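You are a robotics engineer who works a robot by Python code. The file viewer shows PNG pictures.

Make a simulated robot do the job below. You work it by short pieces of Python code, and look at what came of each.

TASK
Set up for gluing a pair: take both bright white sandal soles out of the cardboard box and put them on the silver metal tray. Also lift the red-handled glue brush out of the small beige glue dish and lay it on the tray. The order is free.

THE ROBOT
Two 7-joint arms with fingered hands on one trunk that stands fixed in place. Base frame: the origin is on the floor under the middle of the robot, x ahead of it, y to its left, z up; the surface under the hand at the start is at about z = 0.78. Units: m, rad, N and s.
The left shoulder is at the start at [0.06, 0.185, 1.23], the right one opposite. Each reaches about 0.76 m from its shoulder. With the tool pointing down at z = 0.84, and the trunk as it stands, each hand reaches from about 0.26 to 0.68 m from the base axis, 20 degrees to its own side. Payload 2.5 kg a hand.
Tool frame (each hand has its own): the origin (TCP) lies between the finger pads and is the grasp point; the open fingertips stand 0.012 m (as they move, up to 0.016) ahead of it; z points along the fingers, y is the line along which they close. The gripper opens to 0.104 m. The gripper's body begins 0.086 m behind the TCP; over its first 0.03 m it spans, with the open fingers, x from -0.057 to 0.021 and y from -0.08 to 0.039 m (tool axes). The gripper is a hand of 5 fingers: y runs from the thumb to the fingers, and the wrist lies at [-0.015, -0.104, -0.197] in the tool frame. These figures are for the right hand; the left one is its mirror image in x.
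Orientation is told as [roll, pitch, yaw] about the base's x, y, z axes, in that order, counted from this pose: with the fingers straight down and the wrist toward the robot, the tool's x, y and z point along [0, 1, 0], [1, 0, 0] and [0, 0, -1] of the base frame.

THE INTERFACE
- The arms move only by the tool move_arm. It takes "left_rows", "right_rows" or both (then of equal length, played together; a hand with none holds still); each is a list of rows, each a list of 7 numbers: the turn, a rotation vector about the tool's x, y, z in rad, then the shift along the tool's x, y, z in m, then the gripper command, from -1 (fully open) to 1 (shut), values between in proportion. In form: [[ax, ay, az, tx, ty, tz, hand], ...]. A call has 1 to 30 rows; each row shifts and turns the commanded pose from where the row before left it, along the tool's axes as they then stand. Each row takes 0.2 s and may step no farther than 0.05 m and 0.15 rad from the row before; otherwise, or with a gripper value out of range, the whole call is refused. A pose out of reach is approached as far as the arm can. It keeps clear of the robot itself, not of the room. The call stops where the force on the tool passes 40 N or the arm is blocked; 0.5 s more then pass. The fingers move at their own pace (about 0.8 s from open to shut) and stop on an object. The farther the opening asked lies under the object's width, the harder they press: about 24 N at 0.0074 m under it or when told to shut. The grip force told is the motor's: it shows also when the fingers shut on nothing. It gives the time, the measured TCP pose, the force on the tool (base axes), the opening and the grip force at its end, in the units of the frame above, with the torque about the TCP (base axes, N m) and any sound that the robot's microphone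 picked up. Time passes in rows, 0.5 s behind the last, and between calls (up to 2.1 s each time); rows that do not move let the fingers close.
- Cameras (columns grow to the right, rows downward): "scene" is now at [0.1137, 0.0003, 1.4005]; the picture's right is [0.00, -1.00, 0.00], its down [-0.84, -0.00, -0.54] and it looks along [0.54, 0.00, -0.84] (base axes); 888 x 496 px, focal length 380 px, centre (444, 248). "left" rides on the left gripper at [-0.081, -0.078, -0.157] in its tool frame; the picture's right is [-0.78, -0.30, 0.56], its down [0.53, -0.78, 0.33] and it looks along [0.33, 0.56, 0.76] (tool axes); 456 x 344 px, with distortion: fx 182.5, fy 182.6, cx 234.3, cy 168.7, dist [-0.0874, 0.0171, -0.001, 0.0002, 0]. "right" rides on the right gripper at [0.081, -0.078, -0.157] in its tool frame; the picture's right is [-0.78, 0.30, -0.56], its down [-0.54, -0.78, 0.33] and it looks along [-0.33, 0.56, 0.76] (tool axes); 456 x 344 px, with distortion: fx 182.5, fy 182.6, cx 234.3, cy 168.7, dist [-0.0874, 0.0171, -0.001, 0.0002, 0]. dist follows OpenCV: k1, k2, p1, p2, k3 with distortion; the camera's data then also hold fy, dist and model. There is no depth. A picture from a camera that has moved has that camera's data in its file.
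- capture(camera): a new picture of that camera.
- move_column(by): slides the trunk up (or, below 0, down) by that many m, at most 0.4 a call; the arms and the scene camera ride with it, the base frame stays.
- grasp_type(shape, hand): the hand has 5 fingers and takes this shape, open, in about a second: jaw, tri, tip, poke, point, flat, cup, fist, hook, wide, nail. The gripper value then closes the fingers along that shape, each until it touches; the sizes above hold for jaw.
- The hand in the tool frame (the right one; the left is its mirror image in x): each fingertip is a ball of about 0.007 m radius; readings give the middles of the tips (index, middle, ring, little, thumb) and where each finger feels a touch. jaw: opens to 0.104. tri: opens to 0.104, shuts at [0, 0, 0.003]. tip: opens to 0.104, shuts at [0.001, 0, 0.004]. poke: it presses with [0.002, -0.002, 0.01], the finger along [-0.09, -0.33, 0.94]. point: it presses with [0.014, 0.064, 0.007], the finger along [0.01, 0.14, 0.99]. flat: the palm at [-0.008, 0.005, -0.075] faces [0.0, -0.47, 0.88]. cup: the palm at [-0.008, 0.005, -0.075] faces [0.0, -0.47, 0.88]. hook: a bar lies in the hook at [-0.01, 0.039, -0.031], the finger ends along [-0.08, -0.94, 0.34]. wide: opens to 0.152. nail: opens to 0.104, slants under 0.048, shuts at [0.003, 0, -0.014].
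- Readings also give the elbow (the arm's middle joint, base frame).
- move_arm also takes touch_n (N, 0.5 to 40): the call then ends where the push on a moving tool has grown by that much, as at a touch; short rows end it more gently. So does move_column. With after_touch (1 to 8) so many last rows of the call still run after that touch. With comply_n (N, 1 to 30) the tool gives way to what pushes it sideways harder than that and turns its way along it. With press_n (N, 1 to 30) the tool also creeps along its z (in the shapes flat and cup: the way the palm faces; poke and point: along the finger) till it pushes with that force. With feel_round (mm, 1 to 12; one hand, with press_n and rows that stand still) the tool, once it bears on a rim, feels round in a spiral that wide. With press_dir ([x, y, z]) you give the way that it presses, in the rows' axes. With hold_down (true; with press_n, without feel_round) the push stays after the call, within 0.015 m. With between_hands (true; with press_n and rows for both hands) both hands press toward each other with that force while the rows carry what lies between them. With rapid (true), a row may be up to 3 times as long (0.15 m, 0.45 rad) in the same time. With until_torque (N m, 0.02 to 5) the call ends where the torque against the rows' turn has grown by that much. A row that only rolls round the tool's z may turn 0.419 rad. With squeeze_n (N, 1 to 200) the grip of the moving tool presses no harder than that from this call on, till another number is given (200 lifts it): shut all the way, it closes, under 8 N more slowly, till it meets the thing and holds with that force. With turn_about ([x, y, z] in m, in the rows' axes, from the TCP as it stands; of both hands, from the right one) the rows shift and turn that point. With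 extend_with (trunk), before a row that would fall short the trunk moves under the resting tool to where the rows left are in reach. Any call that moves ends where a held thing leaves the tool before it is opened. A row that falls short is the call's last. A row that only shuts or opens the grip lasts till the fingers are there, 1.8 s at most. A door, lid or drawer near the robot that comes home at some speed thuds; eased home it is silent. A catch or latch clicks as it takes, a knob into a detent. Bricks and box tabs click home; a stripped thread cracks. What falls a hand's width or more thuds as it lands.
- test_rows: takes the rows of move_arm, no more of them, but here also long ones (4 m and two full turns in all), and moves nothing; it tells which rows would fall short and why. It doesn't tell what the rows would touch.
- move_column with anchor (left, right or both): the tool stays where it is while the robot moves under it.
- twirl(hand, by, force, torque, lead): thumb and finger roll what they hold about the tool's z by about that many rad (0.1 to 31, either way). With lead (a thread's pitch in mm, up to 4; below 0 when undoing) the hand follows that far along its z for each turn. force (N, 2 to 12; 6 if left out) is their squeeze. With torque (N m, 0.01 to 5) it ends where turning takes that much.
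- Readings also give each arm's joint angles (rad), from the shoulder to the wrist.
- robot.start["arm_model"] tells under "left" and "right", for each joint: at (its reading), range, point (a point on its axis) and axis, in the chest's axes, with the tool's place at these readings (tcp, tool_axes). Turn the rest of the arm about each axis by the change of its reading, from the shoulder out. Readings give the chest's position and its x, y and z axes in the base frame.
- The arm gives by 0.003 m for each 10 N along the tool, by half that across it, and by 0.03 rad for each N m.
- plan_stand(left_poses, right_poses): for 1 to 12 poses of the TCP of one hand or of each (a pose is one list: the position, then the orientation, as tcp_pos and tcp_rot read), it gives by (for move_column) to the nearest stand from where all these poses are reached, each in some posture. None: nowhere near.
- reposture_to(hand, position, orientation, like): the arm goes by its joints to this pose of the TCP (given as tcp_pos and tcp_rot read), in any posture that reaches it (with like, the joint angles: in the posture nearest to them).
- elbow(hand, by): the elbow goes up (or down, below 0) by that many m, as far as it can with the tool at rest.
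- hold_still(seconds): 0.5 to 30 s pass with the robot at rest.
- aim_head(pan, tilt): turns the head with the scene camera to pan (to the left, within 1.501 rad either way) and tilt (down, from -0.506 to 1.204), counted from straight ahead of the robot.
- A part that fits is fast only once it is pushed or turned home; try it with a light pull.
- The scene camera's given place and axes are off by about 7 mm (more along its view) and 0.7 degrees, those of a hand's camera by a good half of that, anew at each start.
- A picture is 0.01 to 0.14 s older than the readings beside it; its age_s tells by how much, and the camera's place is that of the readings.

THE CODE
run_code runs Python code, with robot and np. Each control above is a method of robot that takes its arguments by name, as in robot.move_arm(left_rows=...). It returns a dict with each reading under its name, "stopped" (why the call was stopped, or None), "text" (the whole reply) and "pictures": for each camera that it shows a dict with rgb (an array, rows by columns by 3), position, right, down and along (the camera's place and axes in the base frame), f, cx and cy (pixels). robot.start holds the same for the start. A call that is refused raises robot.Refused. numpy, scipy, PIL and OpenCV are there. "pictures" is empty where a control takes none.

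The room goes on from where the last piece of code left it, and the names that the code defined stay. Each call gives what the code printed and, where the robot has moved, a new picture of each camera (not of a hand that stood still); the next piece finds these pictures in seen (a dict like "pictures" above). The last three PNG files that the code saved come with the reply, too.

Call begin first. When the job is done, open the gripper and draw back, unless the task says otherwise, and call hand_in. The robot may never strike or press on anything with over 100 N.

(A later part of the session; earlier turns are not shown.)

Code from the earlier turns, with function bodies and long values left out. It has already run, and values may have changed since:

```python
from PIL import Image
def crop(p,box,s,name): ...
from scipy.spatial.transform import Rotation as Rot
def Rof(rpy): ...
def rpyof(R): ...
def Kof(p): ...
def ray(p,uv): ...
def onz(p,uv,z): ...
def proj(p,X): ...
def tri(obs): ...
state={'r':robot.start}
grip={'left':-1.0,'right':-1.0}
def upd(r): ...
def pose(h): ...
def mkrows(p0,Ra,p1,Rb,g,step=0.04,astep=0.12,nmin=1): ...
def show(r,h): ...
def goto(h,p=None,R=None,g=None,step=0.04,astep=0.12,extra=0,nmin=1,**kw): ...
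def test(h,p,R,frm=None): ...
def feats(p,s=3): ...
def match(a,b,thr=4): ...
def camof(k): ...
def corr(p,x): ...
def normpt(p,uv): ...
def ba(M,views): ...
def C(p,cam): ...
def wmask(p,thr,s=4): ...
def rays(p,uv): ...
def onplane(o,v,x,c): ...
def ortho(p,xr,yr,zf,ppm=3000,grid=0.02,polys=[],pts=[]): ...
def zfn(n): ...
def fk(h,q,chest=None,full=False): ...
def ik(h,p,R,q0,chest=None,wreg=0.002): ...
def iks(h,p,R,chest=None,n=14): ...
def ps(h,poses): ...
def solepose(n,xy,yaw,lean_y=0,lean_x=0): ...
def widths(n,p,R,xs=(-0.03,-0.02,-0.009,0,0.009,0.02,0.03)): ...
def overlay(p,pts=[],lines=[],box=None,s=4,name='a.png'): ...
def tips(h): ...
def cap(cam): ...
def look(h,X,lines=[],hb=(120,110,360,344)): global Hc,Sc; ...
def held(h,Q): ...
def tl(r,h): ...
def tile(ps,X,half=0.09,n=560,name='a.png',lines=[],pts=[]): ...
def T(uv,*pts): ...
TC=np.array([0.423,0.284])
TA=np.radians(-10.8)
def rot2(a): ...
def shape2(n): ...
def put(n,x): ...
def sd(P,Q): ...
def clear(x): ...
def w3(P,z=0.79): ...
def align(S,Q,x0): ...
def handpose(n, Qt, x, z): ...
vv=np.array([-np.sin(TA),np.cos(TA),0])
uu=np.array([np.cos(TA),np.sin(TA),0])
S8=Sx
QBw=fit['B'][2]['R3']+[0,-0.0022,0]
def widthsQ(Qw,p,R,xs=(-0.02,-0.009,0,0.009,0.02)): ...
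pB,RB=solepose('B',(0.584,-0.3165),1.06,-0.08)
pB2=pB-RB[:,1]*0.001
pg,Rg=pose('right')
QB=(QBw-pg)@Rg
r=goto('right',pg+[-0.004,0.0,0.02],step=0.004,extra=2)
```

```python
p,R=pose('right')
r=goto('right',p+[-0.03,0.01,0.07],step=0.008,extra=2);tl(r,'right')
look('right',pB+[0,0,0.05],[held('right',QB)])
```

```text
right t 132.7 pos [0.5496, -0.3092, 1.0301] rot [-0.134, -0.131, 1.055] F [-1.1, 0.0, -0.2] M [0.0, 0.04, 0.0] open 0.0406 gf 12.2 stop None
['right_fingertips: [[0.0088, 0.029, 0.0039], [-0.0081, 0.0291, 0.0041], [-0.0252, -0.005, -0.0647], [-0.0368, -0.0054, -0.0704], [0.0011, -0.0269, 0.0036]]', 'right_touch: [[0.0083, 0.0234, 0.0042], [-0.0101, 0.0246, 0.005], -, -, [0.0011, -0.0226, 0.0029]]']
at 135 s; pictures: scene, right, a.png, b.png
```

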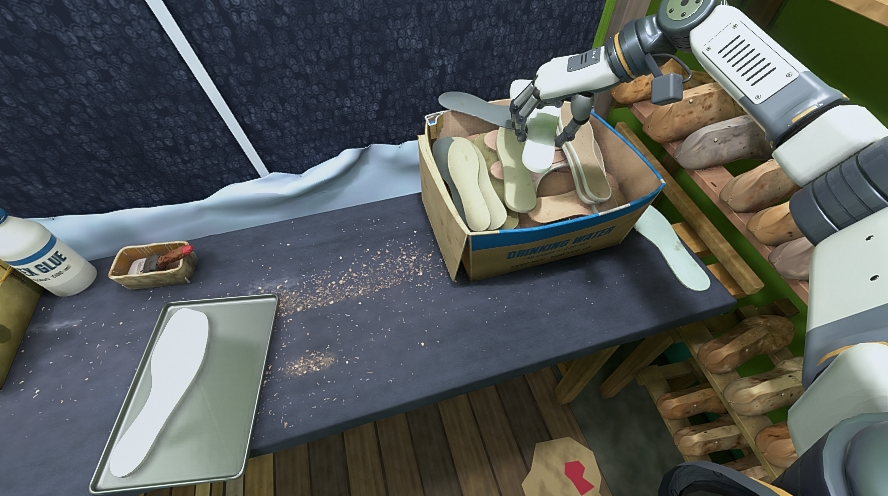

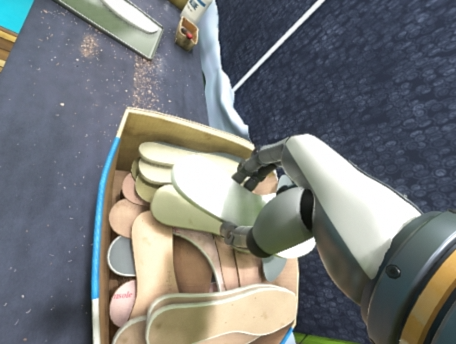

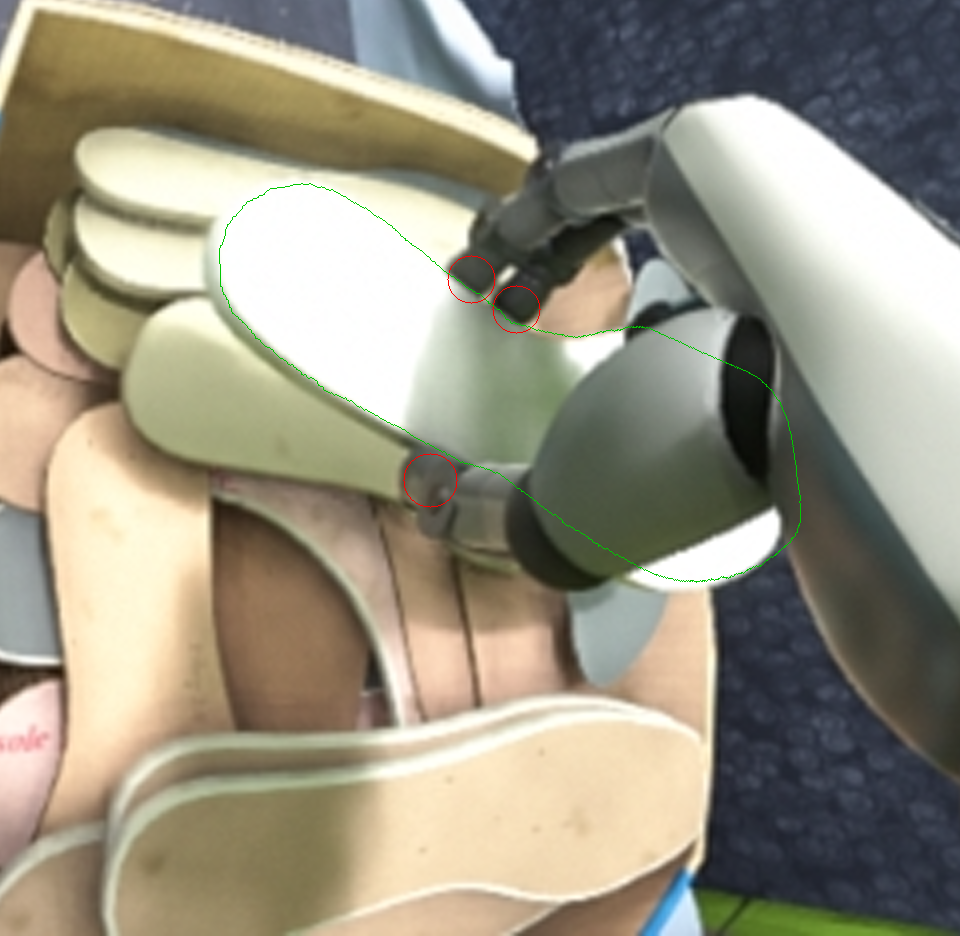

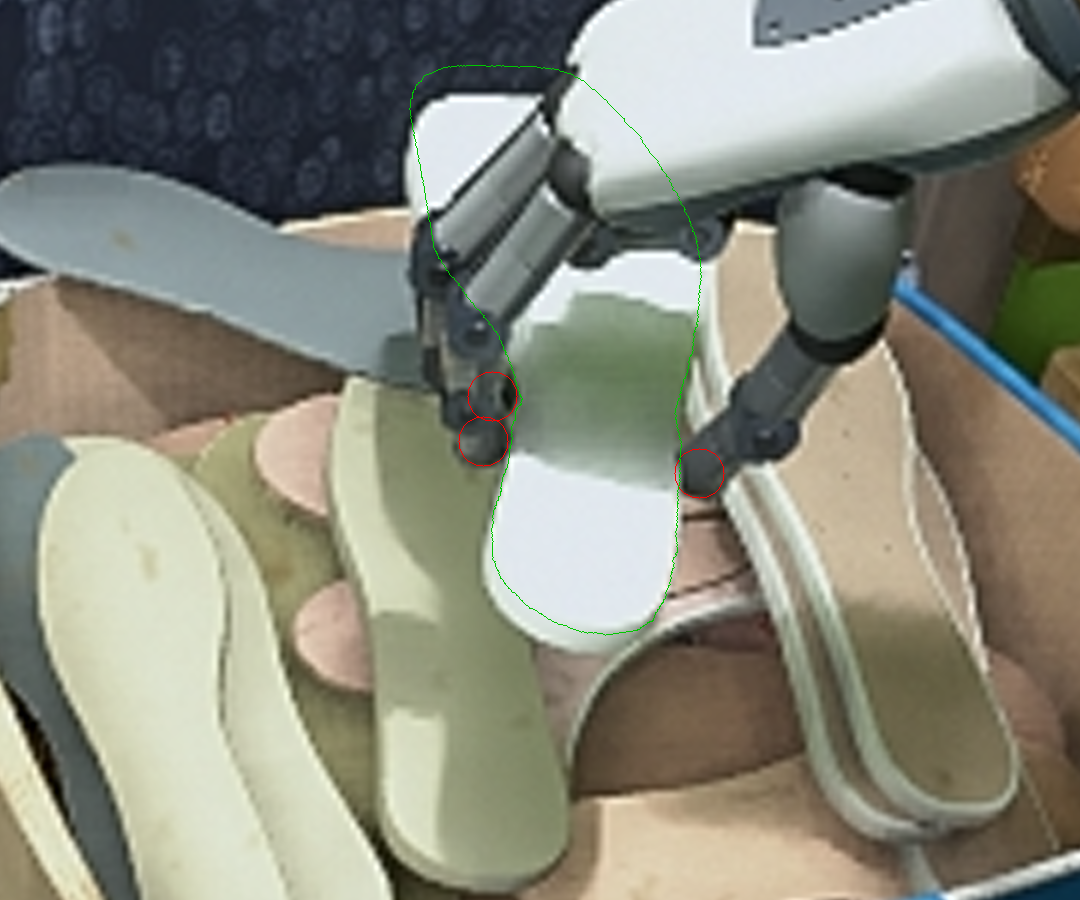

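```python
r=goto('right',[0.52,-0.26,1.05],step=0.012,squeeze_n=16);tl(r,'right')
RB_h=Rof([0,0,1.15])@Rot.from_rotvec([0,-0.03,0]).as_matrix()
r=goto('right',[0.44,0.07,1.04],RB_h,step=0.018,astep=0.02);tl(r,'right')
r=upd(robot.move_column(by=-0.13))
r=upd(robot.aim_head(pan=0.3,tilt=0.9));show(r,'right')
Sx=cap('scene');Rx=cap('right')
uv=tile([Sx,Rx],held('right',QB).mean(0),0.15,700,'a.png',lines=[held('right',QB)])
```

```text
right t 138.2 pos [0.5193, -0.2594, 1.05] rot [-0.134, -0.13, 1.051] F [-0.2, 0.4, -0.1] M [0.0, 0.05, -0.05] open 0.0401 gf 16.1 stop None
['right_fingertips: [[0.0088, 0.029, 0.0039], [-0.0091, 0.0288, 0.0042], [-0.0252, -0.005, -0.0647], [-0.0368, -0.0054, -0.0704], [0.0011, -0.0269, 0.0036]]', 'right_touch: [[0.0092, 0.0241, 0.0047], [-0.011, 0.025, 0.0042], -, -, [0.0011, -0.0224, 0.0023]]']
right t 142.9 pos [0.4379, 0.0715, 1.0387] rot [-0.029, 0.003, 1.157] F [0.0, 0.0, -0.4] M [0.02, 0.01, 0.01] open 0.0401 gf 15.9 stop None
['right_fingertips: [[0.0092, 0.0278, 0.0044], [-0.0091, 0.0288, 0.0042], [-0.0252, -0.005, -0.0647], [-0.0368, -0.0054, -0.0704], [-0.0004, -0.0273, 0.0036]]', 'right_touch: [[0.0093, 0.0239, 0.0035], [-0.0109, 0.0249, 0.0041], -, -, [-0.0001, -0.0223, 0.0033]]']
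right t 147.5 pos [0.438, 0.0709, 0.9082] rot [-0.027, 0.001, 1.157] F [0.0, 0.5, -0.1] M [0.0, 0.02, 0.03] open 0.0402 gf 16.3 stop None
at 149 s; pictures: scene, right, left, a.png
```

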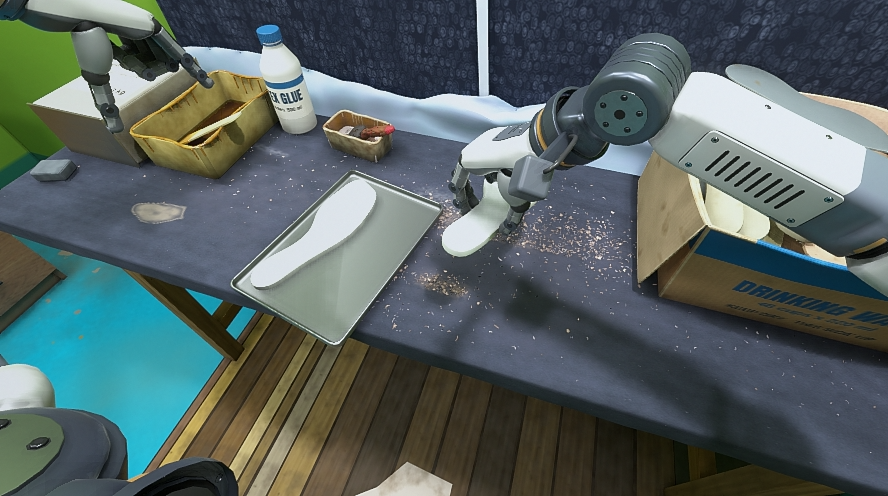

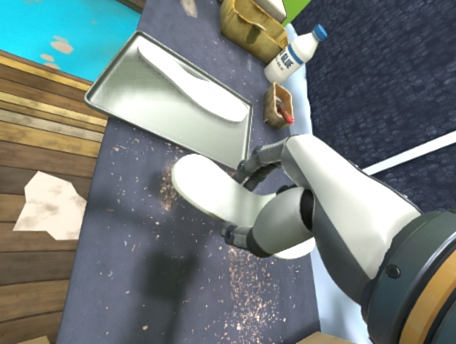

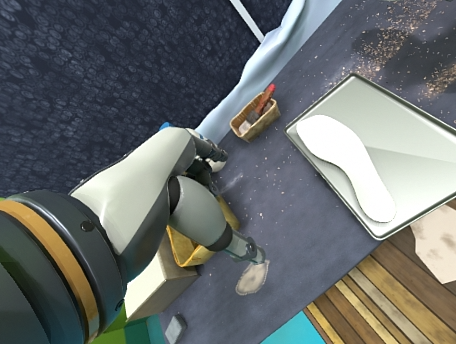

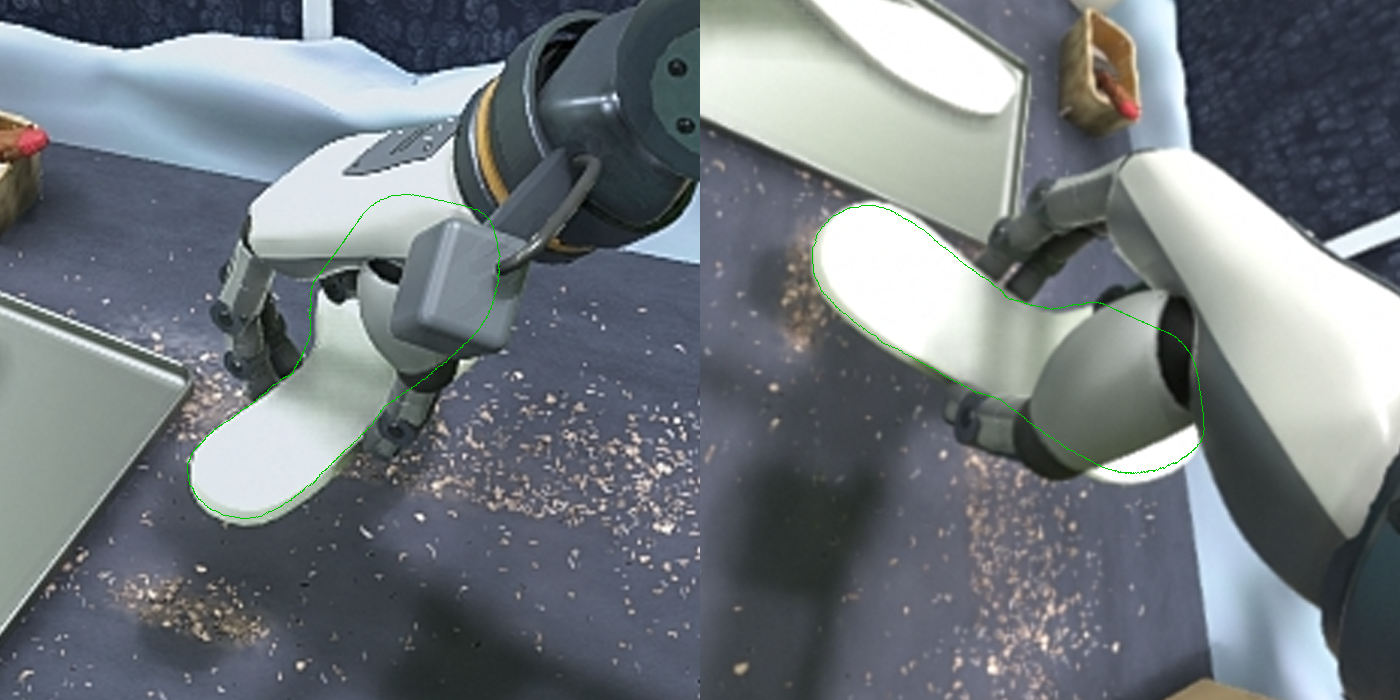

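```python
QB2=QB@Rot.from_rotvec([0,-0.06,0.02]).as_matrix().T
print(QB[:,2].min(),QB[:,2].max(),QB2[:,2].min(),QB2[:,2].max())
uv=tile([Sx,Rx],held('right',QB).mean(0),0.15,700,'a.png',lines=[held('right',QB2)])
xA1=np.array([0.013,0.046,-0.055]);A1=put('A',xA1)
for xB in ([0.018,-0.046,0.0],[0.018,-0.046,0.05],[0.018,-0.044,0.03],[0.018,-0.048,0.1]):
    b=put('B',np.array(xB));p,Rr,e=handpose('B',QB2,np.array(xB),0.795)
    tp=np.array(state['r']['right_fingertips'])@Rof(Rr).T+p
    tt=(tp[:,:2]-TC)@rot2(TA)
    print(xB,'gapA',sd(b,A1).min().round(4),'ext',b.min(0),b.max(0),'thumb',tt[4],'idx',tt[0],p,Rr)
```

```text
-0.006367566318261223 0.013079541958927606 -0.0019143797410901577 0.003476894310758412
[0.018, -0.046, 0.0] gapA 0.0116 ext [-0.1118 -0.0865] [ 0.1238 -0.0077] thumb [-0.044  -0.0766] idx [-0.0426 -0.0213] [0.3757 0.2419 0.795 ] [0, 0, np.float64(1.203741066068837)]
[0.018, -0.046, 0.05] gapA 0.01 ext [-0.112  -0.0852] [ 0.124  -0.0041] thumb [-0.0424 -0.0797] idx [-0.0438 -0.0243] [0.3755 0.239  0.795 ] [0, 0, np.float64(1.2537410660688368)]
[0.018, -0.044, 0.03] gapA 0.0087 ext [-0.112  -0.0837] [ 0.124  -0.0035] thumb [-0.043  -0.0764] idx [-0.0434 -0.0211] [0.3759 0.2421 0.795 ] [0, 0, np.float64(1.2337410660688368)]
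[0.018, -0.048, 0.1] gapA 0.0099 ext [-0.112  -0.0861] [ 0.1239 -0.0023] thumb [-0.0406 -0.0846] idx [-0.0448 -0.0294] [0.375  0.2342 0.795 ] [0, 0, np.float64(1.3037410660688369)]
at 149 s; pictures: a.png
```

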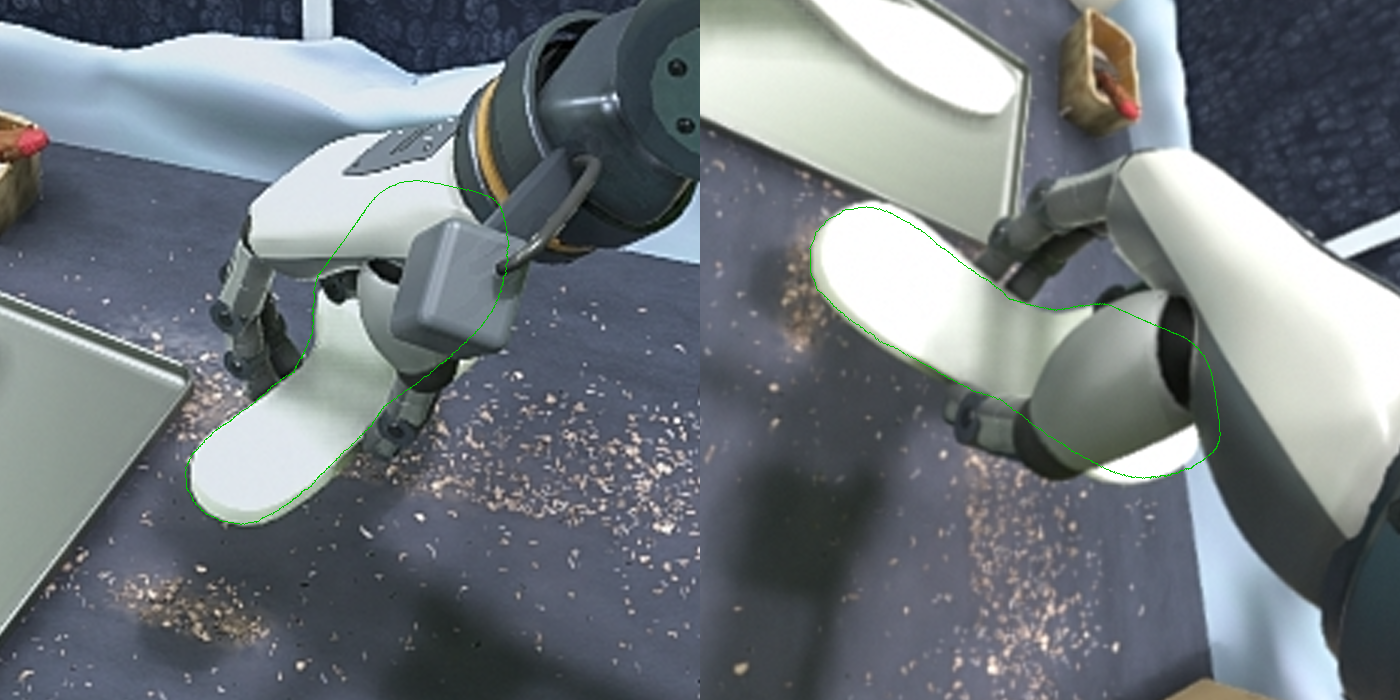

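```python
QB2=QB@Rot.from_rotvec([0,0.06,0.02]).as_matrix().T
def level(Qt):
    A=np.c_[Qt[:,0],Qt[:,1],np.ones(len(Qt))];c=np.linalg.lstsq(A,Qt[:,2],rcond=None)[0]
    n=np.array([-c[0],-c[1],1]);n/=np.linalg.norm(n)
    ax=np.cross(n,[0,0,1]);return Rot.from_rotvec(ax/np.linalg.norm(ax)*np.arcsin(np.linalg.norm(ax))).as_matrix()
def placepose(n,Qt,x,z):
    Lm=level(Qt);p,Rr,e=handpose(n,Qt@Lm.T,x,z);return p,Rof(Rr)@Lm
xB0=np.array([0.016,-0.0445,0.0])
pP,RP=placepose('B',QB2,xB0,0.795);print(pP,rpyof(RP),Rot.from_matrix(level(QB2)).as_rotvec())
r=goto('right',pP+[0,-0.02,0.08],RP,step=0.02,astep=0.025)
r=goto('right',pP+[0,0,0.028],RP,step=0.008,touch_n=2.5);tl(r,'right')
Sx=cap('scene');Lx=cap('left');Rx=cap('right')
uv=tile([Sx,Rx,Lx],held('right',QB2).mean(0),0.16,700,'a.png',lines=[held('right',QB2)])
```

```text
[0.374  0.2437 0.795 ] [-0.1433  0.0046  1.2039] [ 0.0046 -0.1433  0.    ]
right t 153.7 pos [0.3745, 0.2241, 0.8755] rot [-0.143, 0.005, 1.2] F [0.3, 1.2, -0.5] M [0.01, 0.02, -0.05] open 0.0402 gf 15.5 stop None
right t 156.8 pos [0.3737, 0.2432, 0.8226] rot [-0.142, 0.008, 1.207] F [0.2, 0.0, -0.9] M [0.01, 0.02, -0.02] open 0.0402 gf 16.0 stop None
['right_fingertips: [[0.0092, 0.0278, 0.0044], [-0.0091, 0.0288, 0.0042], [-0.0252, -0.005, -0.0647], [-0.0368, -0.0054, -0.0704], [0.0007, -0.0269, 0.0034]]', 'right_touch: [[0.0089, 0.0239, 0.0041], [-0.0096, 0.0253, 0.0038], -, -, [0.0006, -0.0225, 0.0031]]']
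at 159 s; pictures: scene, right, a.png
```

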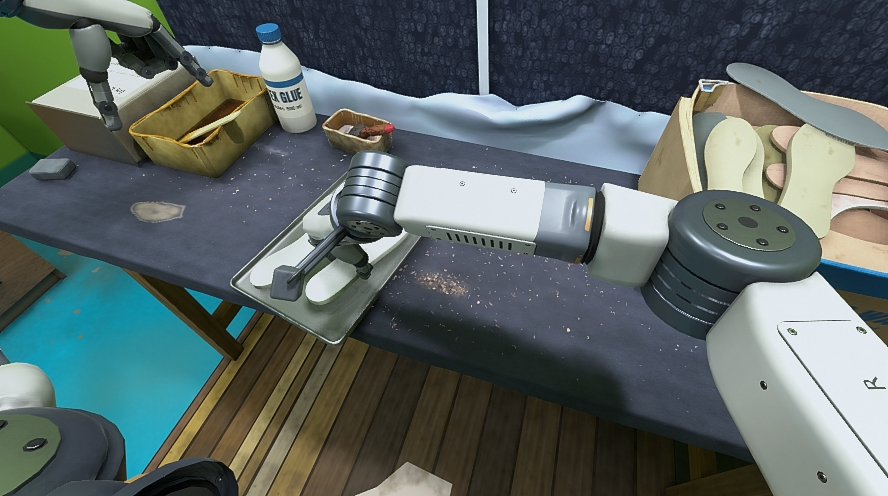

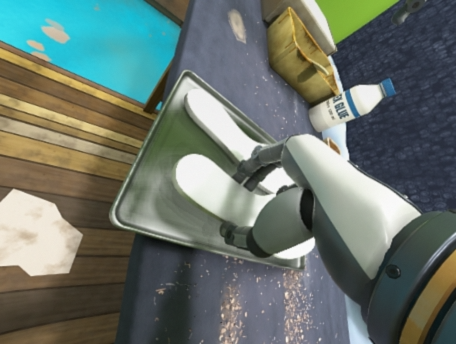

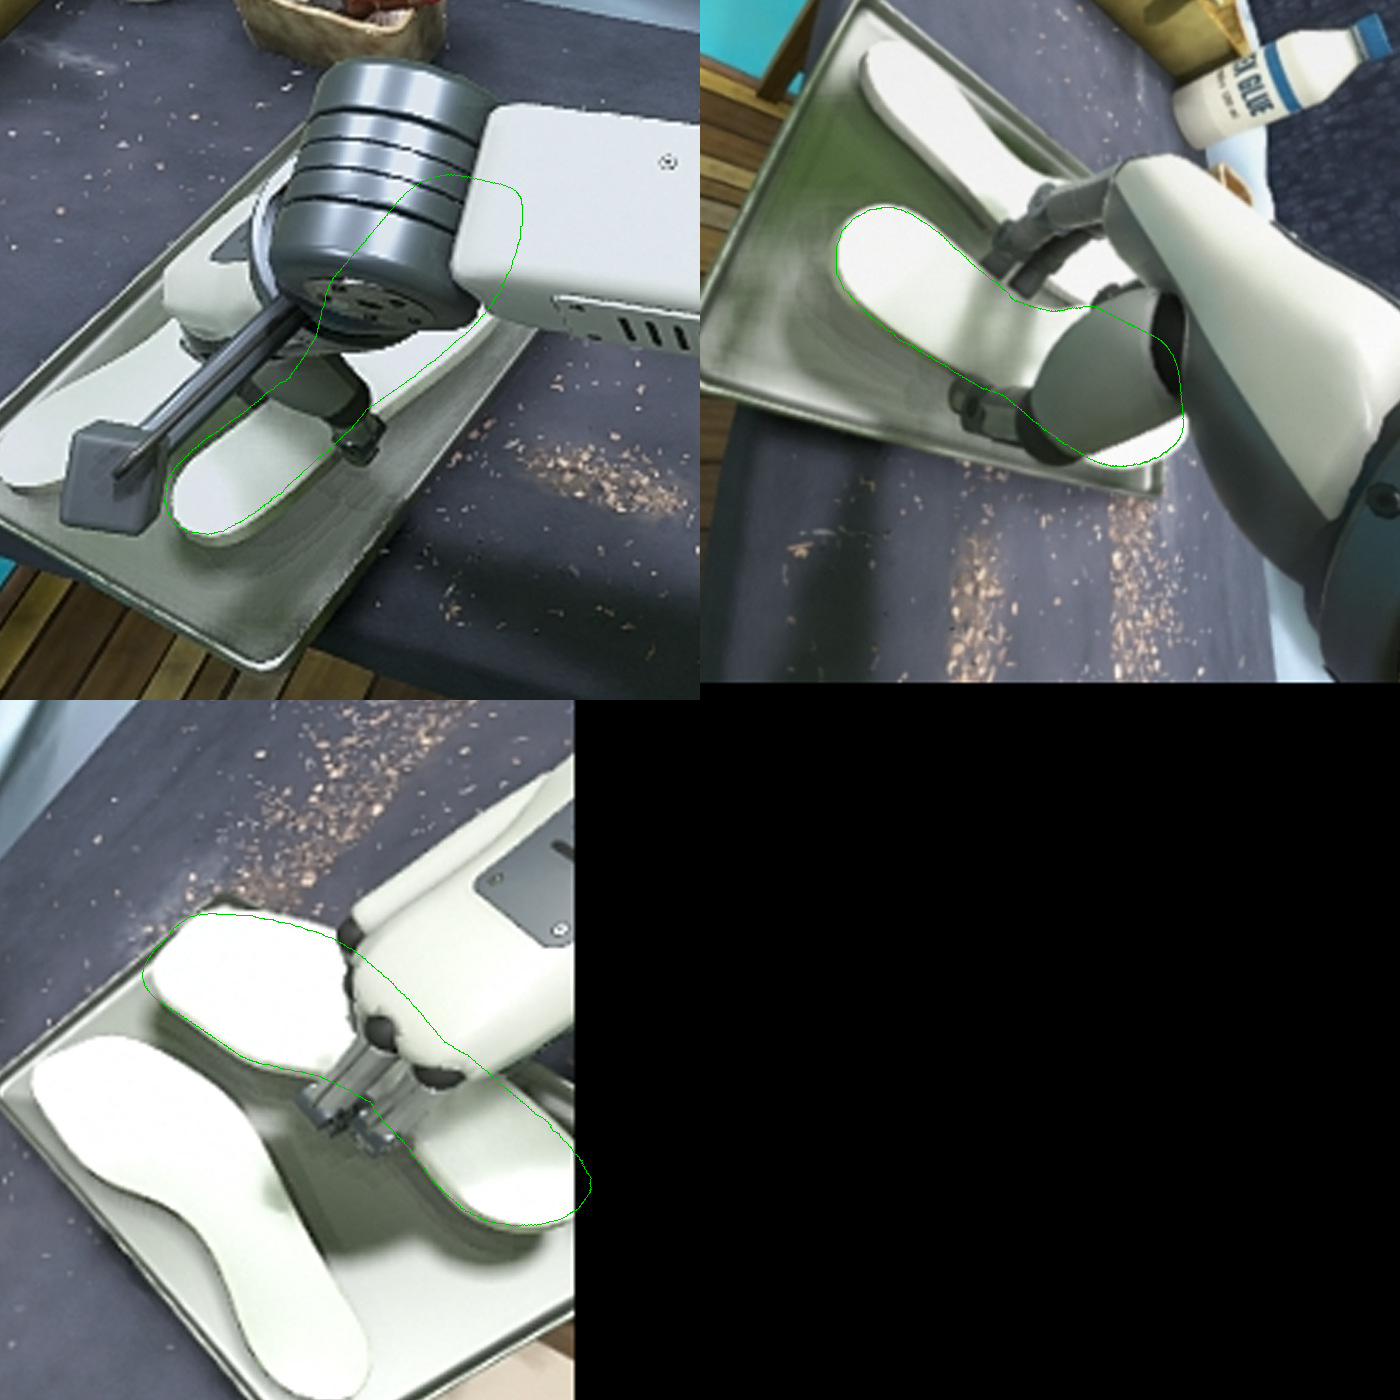

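```python
pP2=pP+0.0015*vv+0.002*uu
r=goto('right',pP2+[0,0,-0.005],RP,step=0.0015,touch_n=2);tl(r,'right')
Sx=cap('scene');Lx=cap('left');Rx=cap('right')
uv=tile([Sx,Rx,Lx],held('right',QB2).mean(0),0.16,700,'a.png',lines=[held('right',QB2)])
```

```text
right t 165.6 pos [0.3743, 0.2435, 0.7988] rot [-0.142, 0.008, 1.207] F [-0.6, 0.0, 0.8] M [0.02, 0.03, 0.03] open 0.0402 gf 16.2 stop stopped in row 18 (right hand): the force on the tool changed by as much as was asked; the commanded pose now lies on the row's line, as far along as the tool got
['right_fingertips: [[0.0079, 0.0291, 0.0038], [-0.0091, 0.0288, 0.0042], [-0.0252, -0.005, -0.0647], [-0.0368, -0.0054, -0.0704], [0.0006, -0.0254, 0.002]]', 'right_touch: [[0.0089, 0.0251, 0.0045], [-0.0114, 0.0246, 0.0037], -, -, [0.0012, -0.0207, 0.0022]]']
at 168 s; pictures: scene, right, a.png
```

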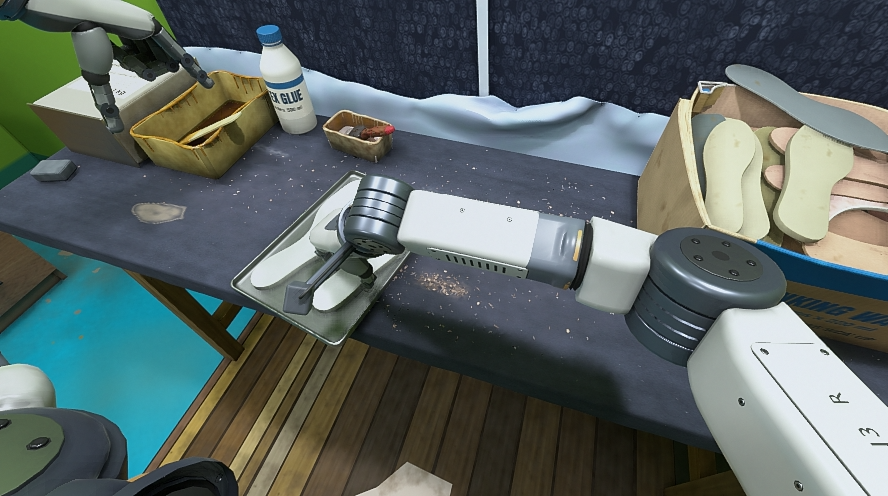

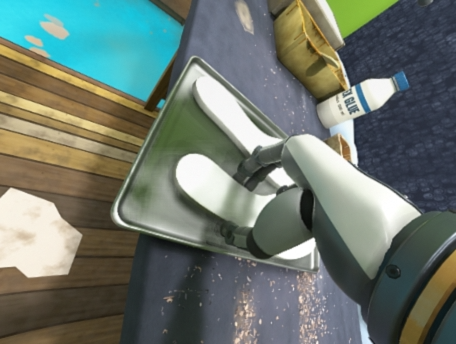

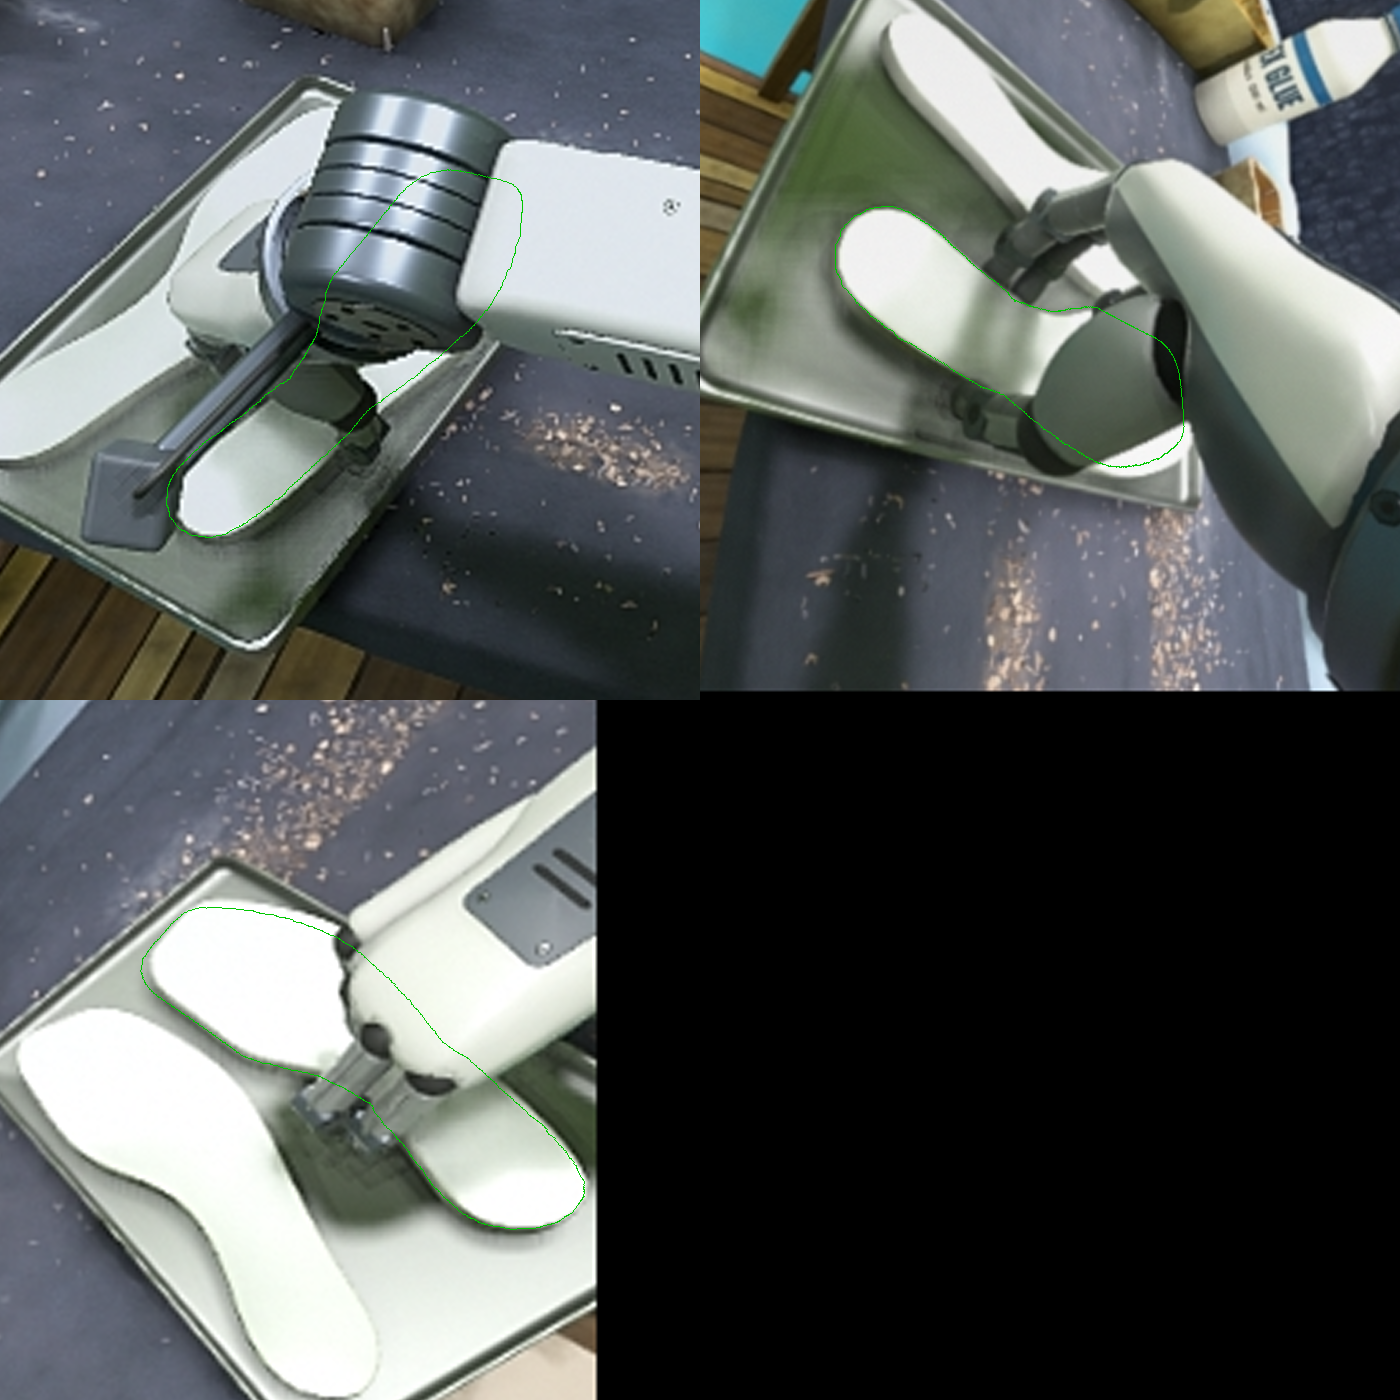

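```python
r=upd(robot.move_arm(right_rows=[[0,0,0,0,0,0,0.22],[0,0,0,0,0.001,0,0.14],[0,0,0,0,0.001,0,0.07],[0,0,0,0,0.0005,0,0.0],[0,0,0,0,0,0,0.0]]));grip['right']=0.0;show(r,'right');tl(r,'right')
p,R=pose('right')
r=goto('right',p+[0,0,0.02],step=0.005);tl(r,'right')
r=goto('right',[0.40,0.08,0.92],[0,0,1.2])
Sx=cap('scene');Lx=cap('left');Rx=cap('right')
Image.fromarray(np.hstack([ortho(p,(0.24,0.62),(0.12,0.44),0.793,ppm=2400,polys=[w3(put('A',xA1)),w3(put('B',xB0))]) for p in (Sx,Lx)])).save('a.png')
```

```text
right t 172.0 pos [0.3758, 0.2463, 0.798] rot [-0.142, 0.008, 1.207] F [0.2, -0.1, -0.3] M [-0.02, -0.02, -0.04] open 0.0523 gf 0.0 stop None
['right_fingertips: [[0.008, 0.0337, 0.0047], [-0.0082, 0.0331, 0.004], [-0.0255, -0.0064, -0.0587], [-0.0377, -0.0073, -0.064], [0.0001, -0.033, 0.0025]]']
right t 173.9 pos [0.3759, 0.2469, 0.8159] rot [-0.142, 0.008, 1.209] F [0.8, 0.4, 0.8] M [0.01, 0.01, -0.01] open 0.0523 gf 0.2 stop None
['right_fingertips: [[0.008, 0.0337, 0.0047], [-0.0082, 0.0331, 0.004], [-0.0253, -0.0069, -0.0555], [-0.0362, -0.0074, -0.0621], [0.0001, -0.033, 0.0025]]']
right t 175.8 pos [0.4012, 0.0789, 0.9206] rot [-0.005, -0.008, 1.197] F [0.7, -1.0, -0.8] M [0.0, 0.02, -0.01] open 0.0523 gf 0.0 stop None
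at 178 s; pictures: scene, right, a.png
```

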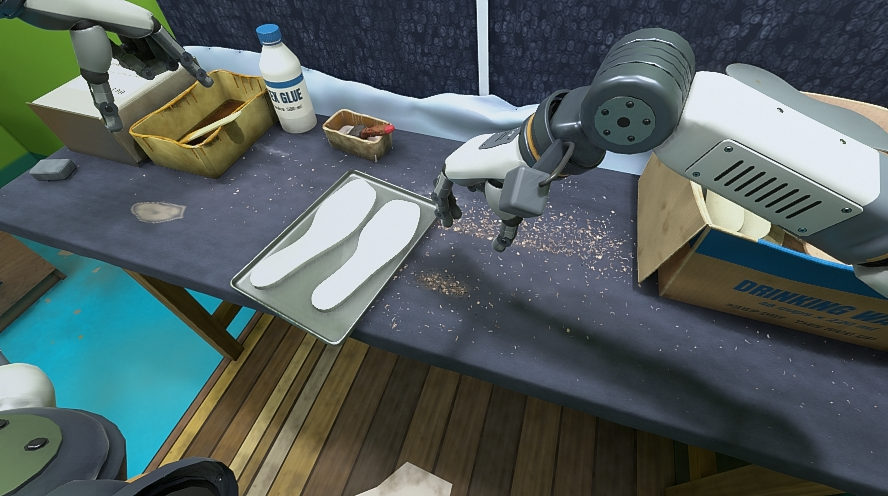

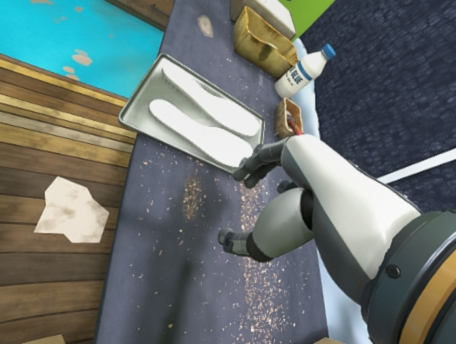

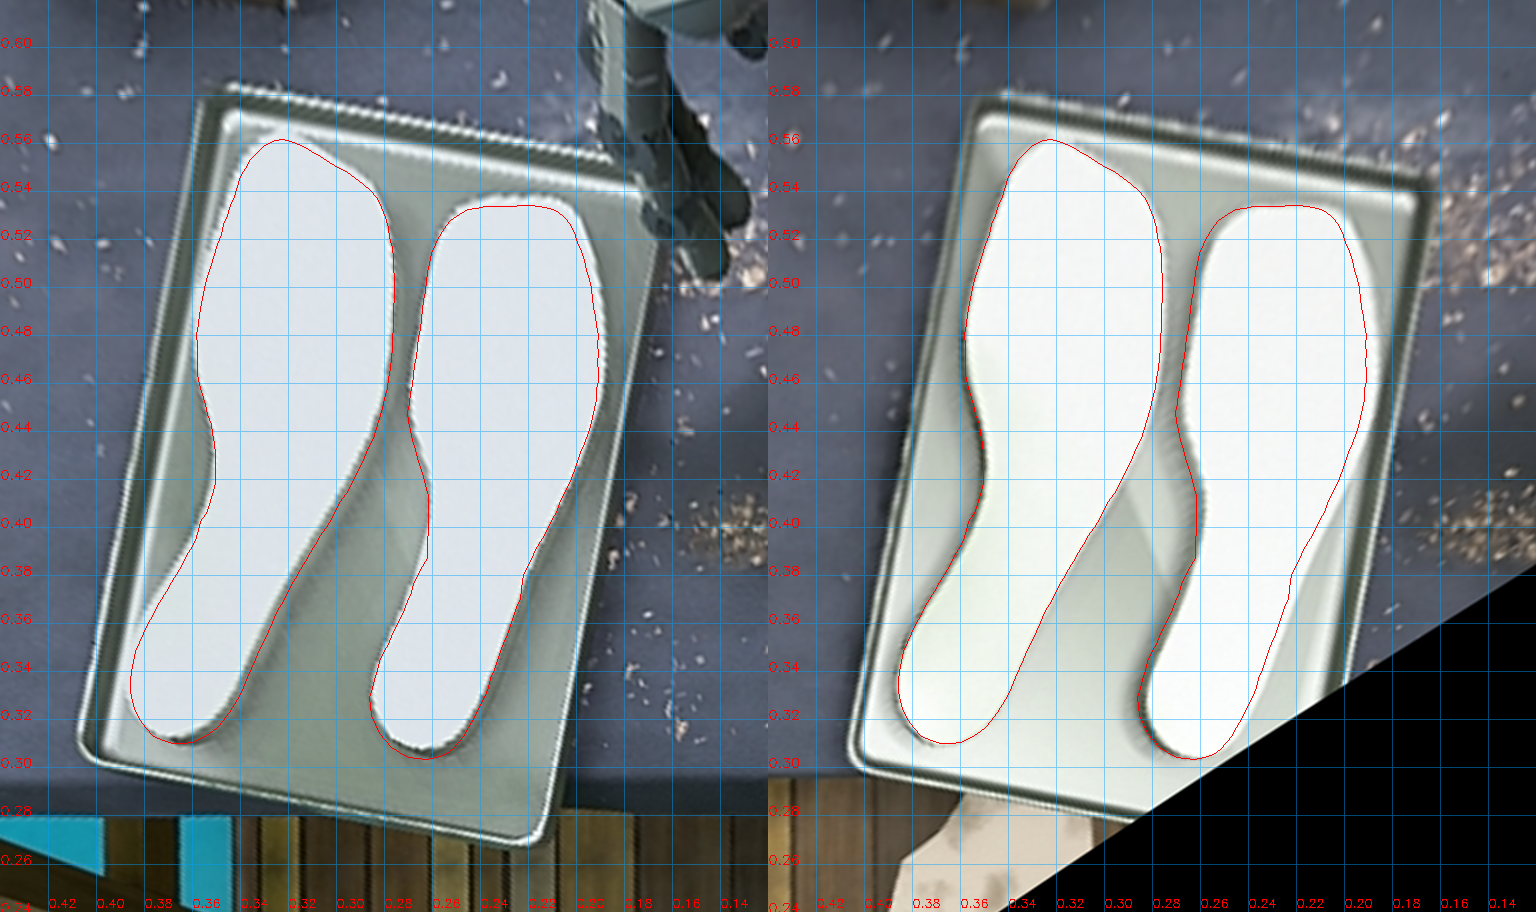

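```python
RN=Rof([0,0,1.38])
r=goto('right',g=-1.0)
ft=np.array(r['right_fingertips']);mid=(ft[0]+ft[1])/2
pN=np.array([0.337,0.2985,0])-RN@mid;pN[2]=0.7975
tp=ft@RN.T+pN;print(pN,tp[[0,1,4]],(tp[[0,1,4],:2]-TC)@rot2(TA),sd(tp[:2,:2],w3(put('B',xB0))[:,:2]))
r=goto('right',pN+[0,0,0.06],RN,step=0.03)
r=goto('right',pN+[0,0,0.02],RN,step=0.012)
r=goto('right',pN,RN,step=0.002,touch_n=2);tl(r,'right')
if not r['stopped']:
    r=goto('right',pN-vv*0.028,RN,step=0.002,touch_n=2.5);tl(r,'right')
Sx=cap('scene');Lx=cap('left');Rx=cap('right')
Image.fromarray(np.hstack([ortho(p,(0.24,0.62),(0.12,0.44),0.793,ppm=2400,polys=[w3(put('A',xA1)),w3(put('B',xB0))]) for p in (Rx,Lx)])).save('a.png')
```

```text
right t 181.2 pos [0.4012, 0.079, 0.9206] rot [-0.004, -0.004, 1.198] F [-0.3, -0.4, -0.1] M [-0.02, -0.01, -0.01] open 0.1031 gf 0.0 stop None
[0.3257 0.2414 0.7975] [[0.3288 0.2998 0.7947]
 [0.3452 0.2972 0.7937]
 [0.314  0.1833 0.7949]] [[-0.0955 -0.0021]
 [-0.0788 -0.0016]
 [-0.0882 -0.1193]] [0.0139 0.015 ]
right t 183.6 pos [0.3257, 0.2437, 0.8591] rot [0.001, 0.0, 1.378] F [-0.2, 0.0, 0.6] M [0.01, -0.03, 0.02] open 0.103 gf 0.2 stop None
right t 185.4 pos [0.3231, 0.2403, 0.8169] rot [0.003, -0.006, 1.38] F [0.1, 0.1, -0.7] M [0.0, 0.01, -0.04] open 0.103 gf 0.0 stop None
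right t 188.1 pos [0.3263, 0.2408, 0.799] rot [0.002, 0.004, 1.376] F [1.0, 0.3, 0.0] M [-0.01, 0.01, -0.02] open 0.103 gf 0.1 stop None
['right_fingertips: [[0.0081, 0.058, 0.0028], [-0.008, 0.0585, 0.0035], [-0.0253, -0.0069, -0.0555], [-0.0362, -0.0074, -0.0621], [0.0005, -0.0592, 0.0026]]']
right t 191.7 pos [0.3211, 0.2125, 0.7972] rot [-0.002, 0.001, 1.387] F [-0.2, 0.3, 0.0] M [-0.01, -0.01, -0.03] open 0.1031 gf 0.0 stop None
['right_fingertips: [[0.0081, 0.058, 0.0028], [-0.008, 0.0585, 0.0035], [-0.0253, -0.0069, -0.0555], [-0.0362, -0.0074, -0.0621], [0.0005, -0.0592, 0.0026]]']
at 194 s; pictures: scene, right, a.png
```

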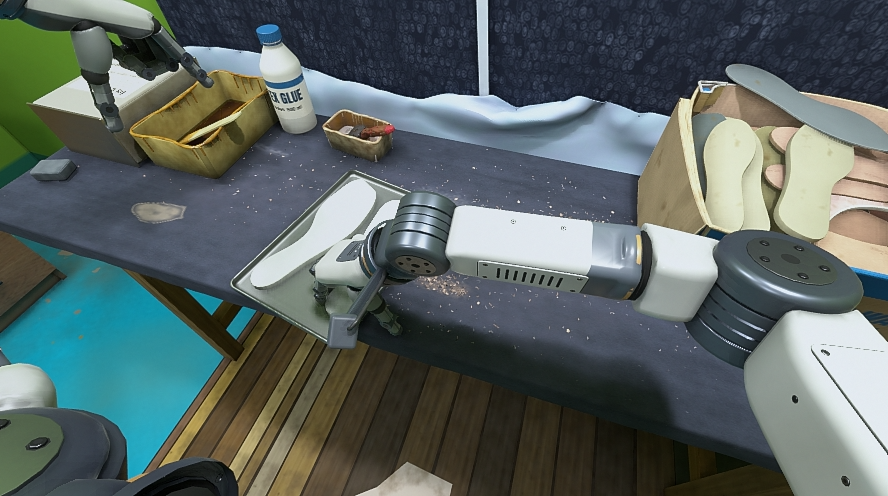

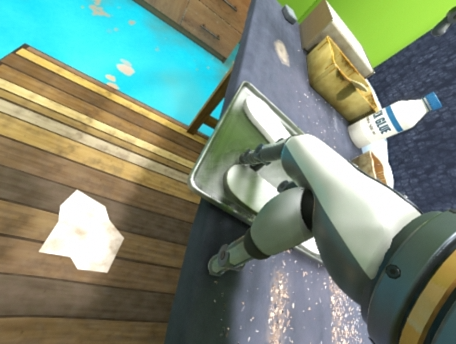

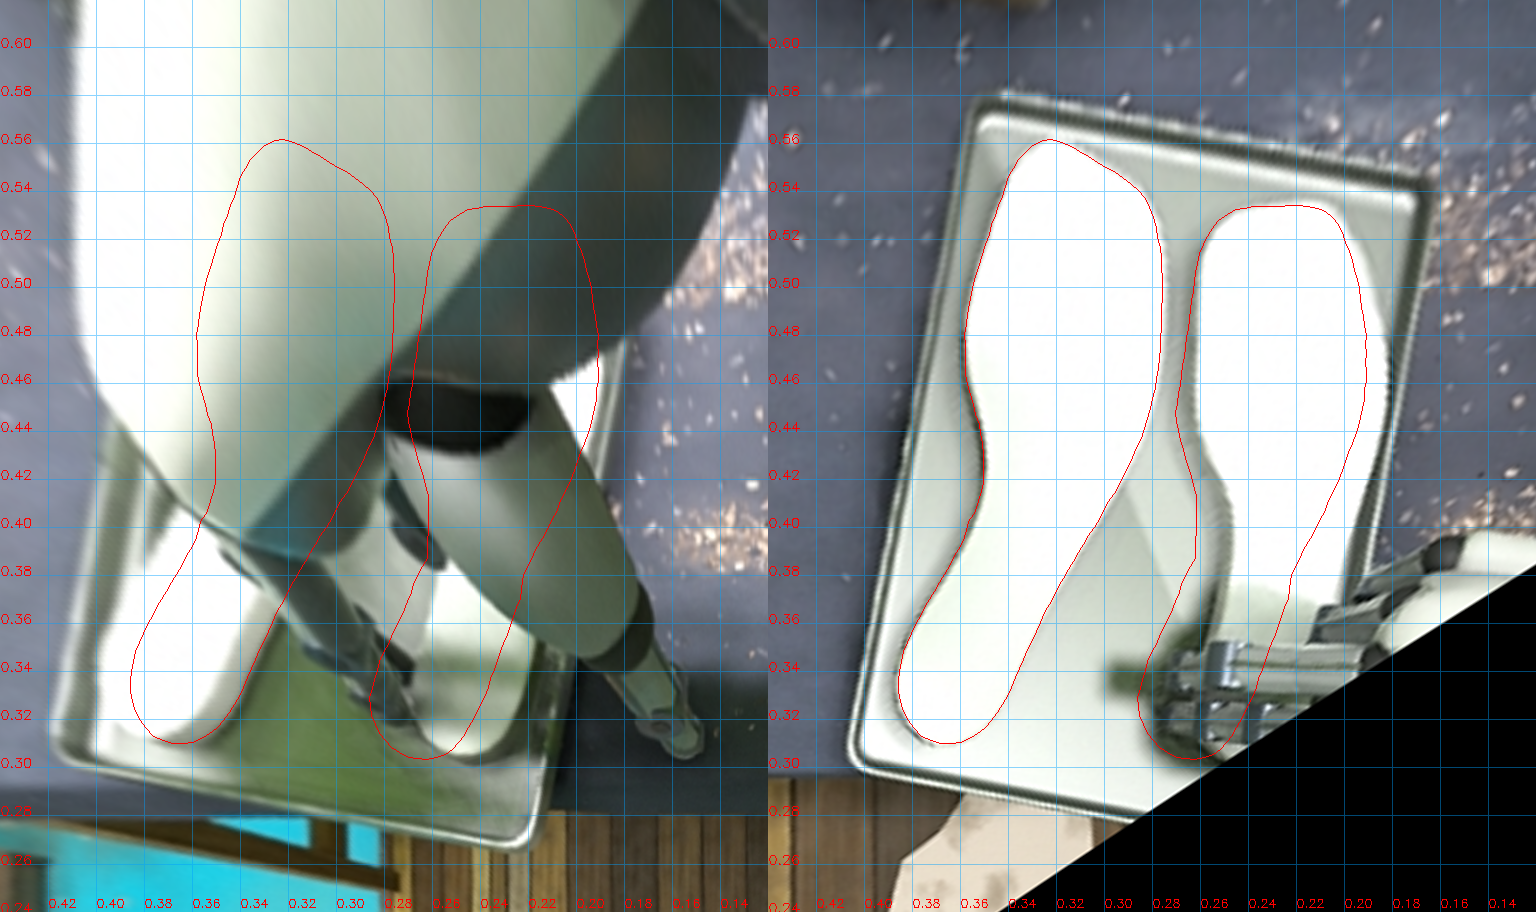

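```python
p,R=pose('right')
r=goto('right',p+0.006*vv+[0,0,0.006],step=0.004)
r=goto('right',p+0.006*vv+[0,0,0.06],step=0.02)
r=goto('right',[0.37,-0.10,1.0],[0,0,0.9]);print(r['right_elbow'])
S9=cap('scene');L4=cap('left')
xB1=np.array([0.018,-0.053,0.12])
Image.fromarray(np.hstack([ortho(p,(0.24,0.62),(0.12,0.44),0.793,ppm=2400,polys=[w3(put('A',xA1)),w3(put('B',xB1))]) for p in (S9,L4)])).save('a.png')
print('bottle top',tri([(S9,(268,29)),(S8,(290,96))]))
print(onz(S9,(298,130),0.781))
print(state['r']['left_joint angles'])
```

```text
right t 197.3 pos [0.3212, 0.219, 0.8028] rot [-0.001, 0.003, 1.387] F [-0.8, 0.2, 0.0] M [0.0, -0.04, -0.02] open 0.1031 gf 0.0 stop None
right t 198.7 pos [0.323, 0.2182, 0.857] rot [-0.001, 0.001, 1.387] F [-0.1, 1.5, -0.3] M [0.01, 0.01, -0.02] open 0.1031 gf 0.0 stop None
right t 201.4 pos [0.3678, -0.1015, 1.0015] rot [0.005, -0.003, 0.902] F [-0.1, -0.1, 0.5] M [0.01, -0.03, -0.02] open 0.1031 gf 0.0 stop None
[0.2104, -0.4077, 1.0946]
bottle top (array([0.6961, 0.5304, 0.97  ]), [array([-0.2,  0. ]), array([ 0.1, -0. ])])
[0.6765 0.5236 0.781 ]
[0.892, 1.311, -0.136, 1.29, 1.461, -1.67, -0.468]
at 203 s; pictures: scene, right, a.png
```

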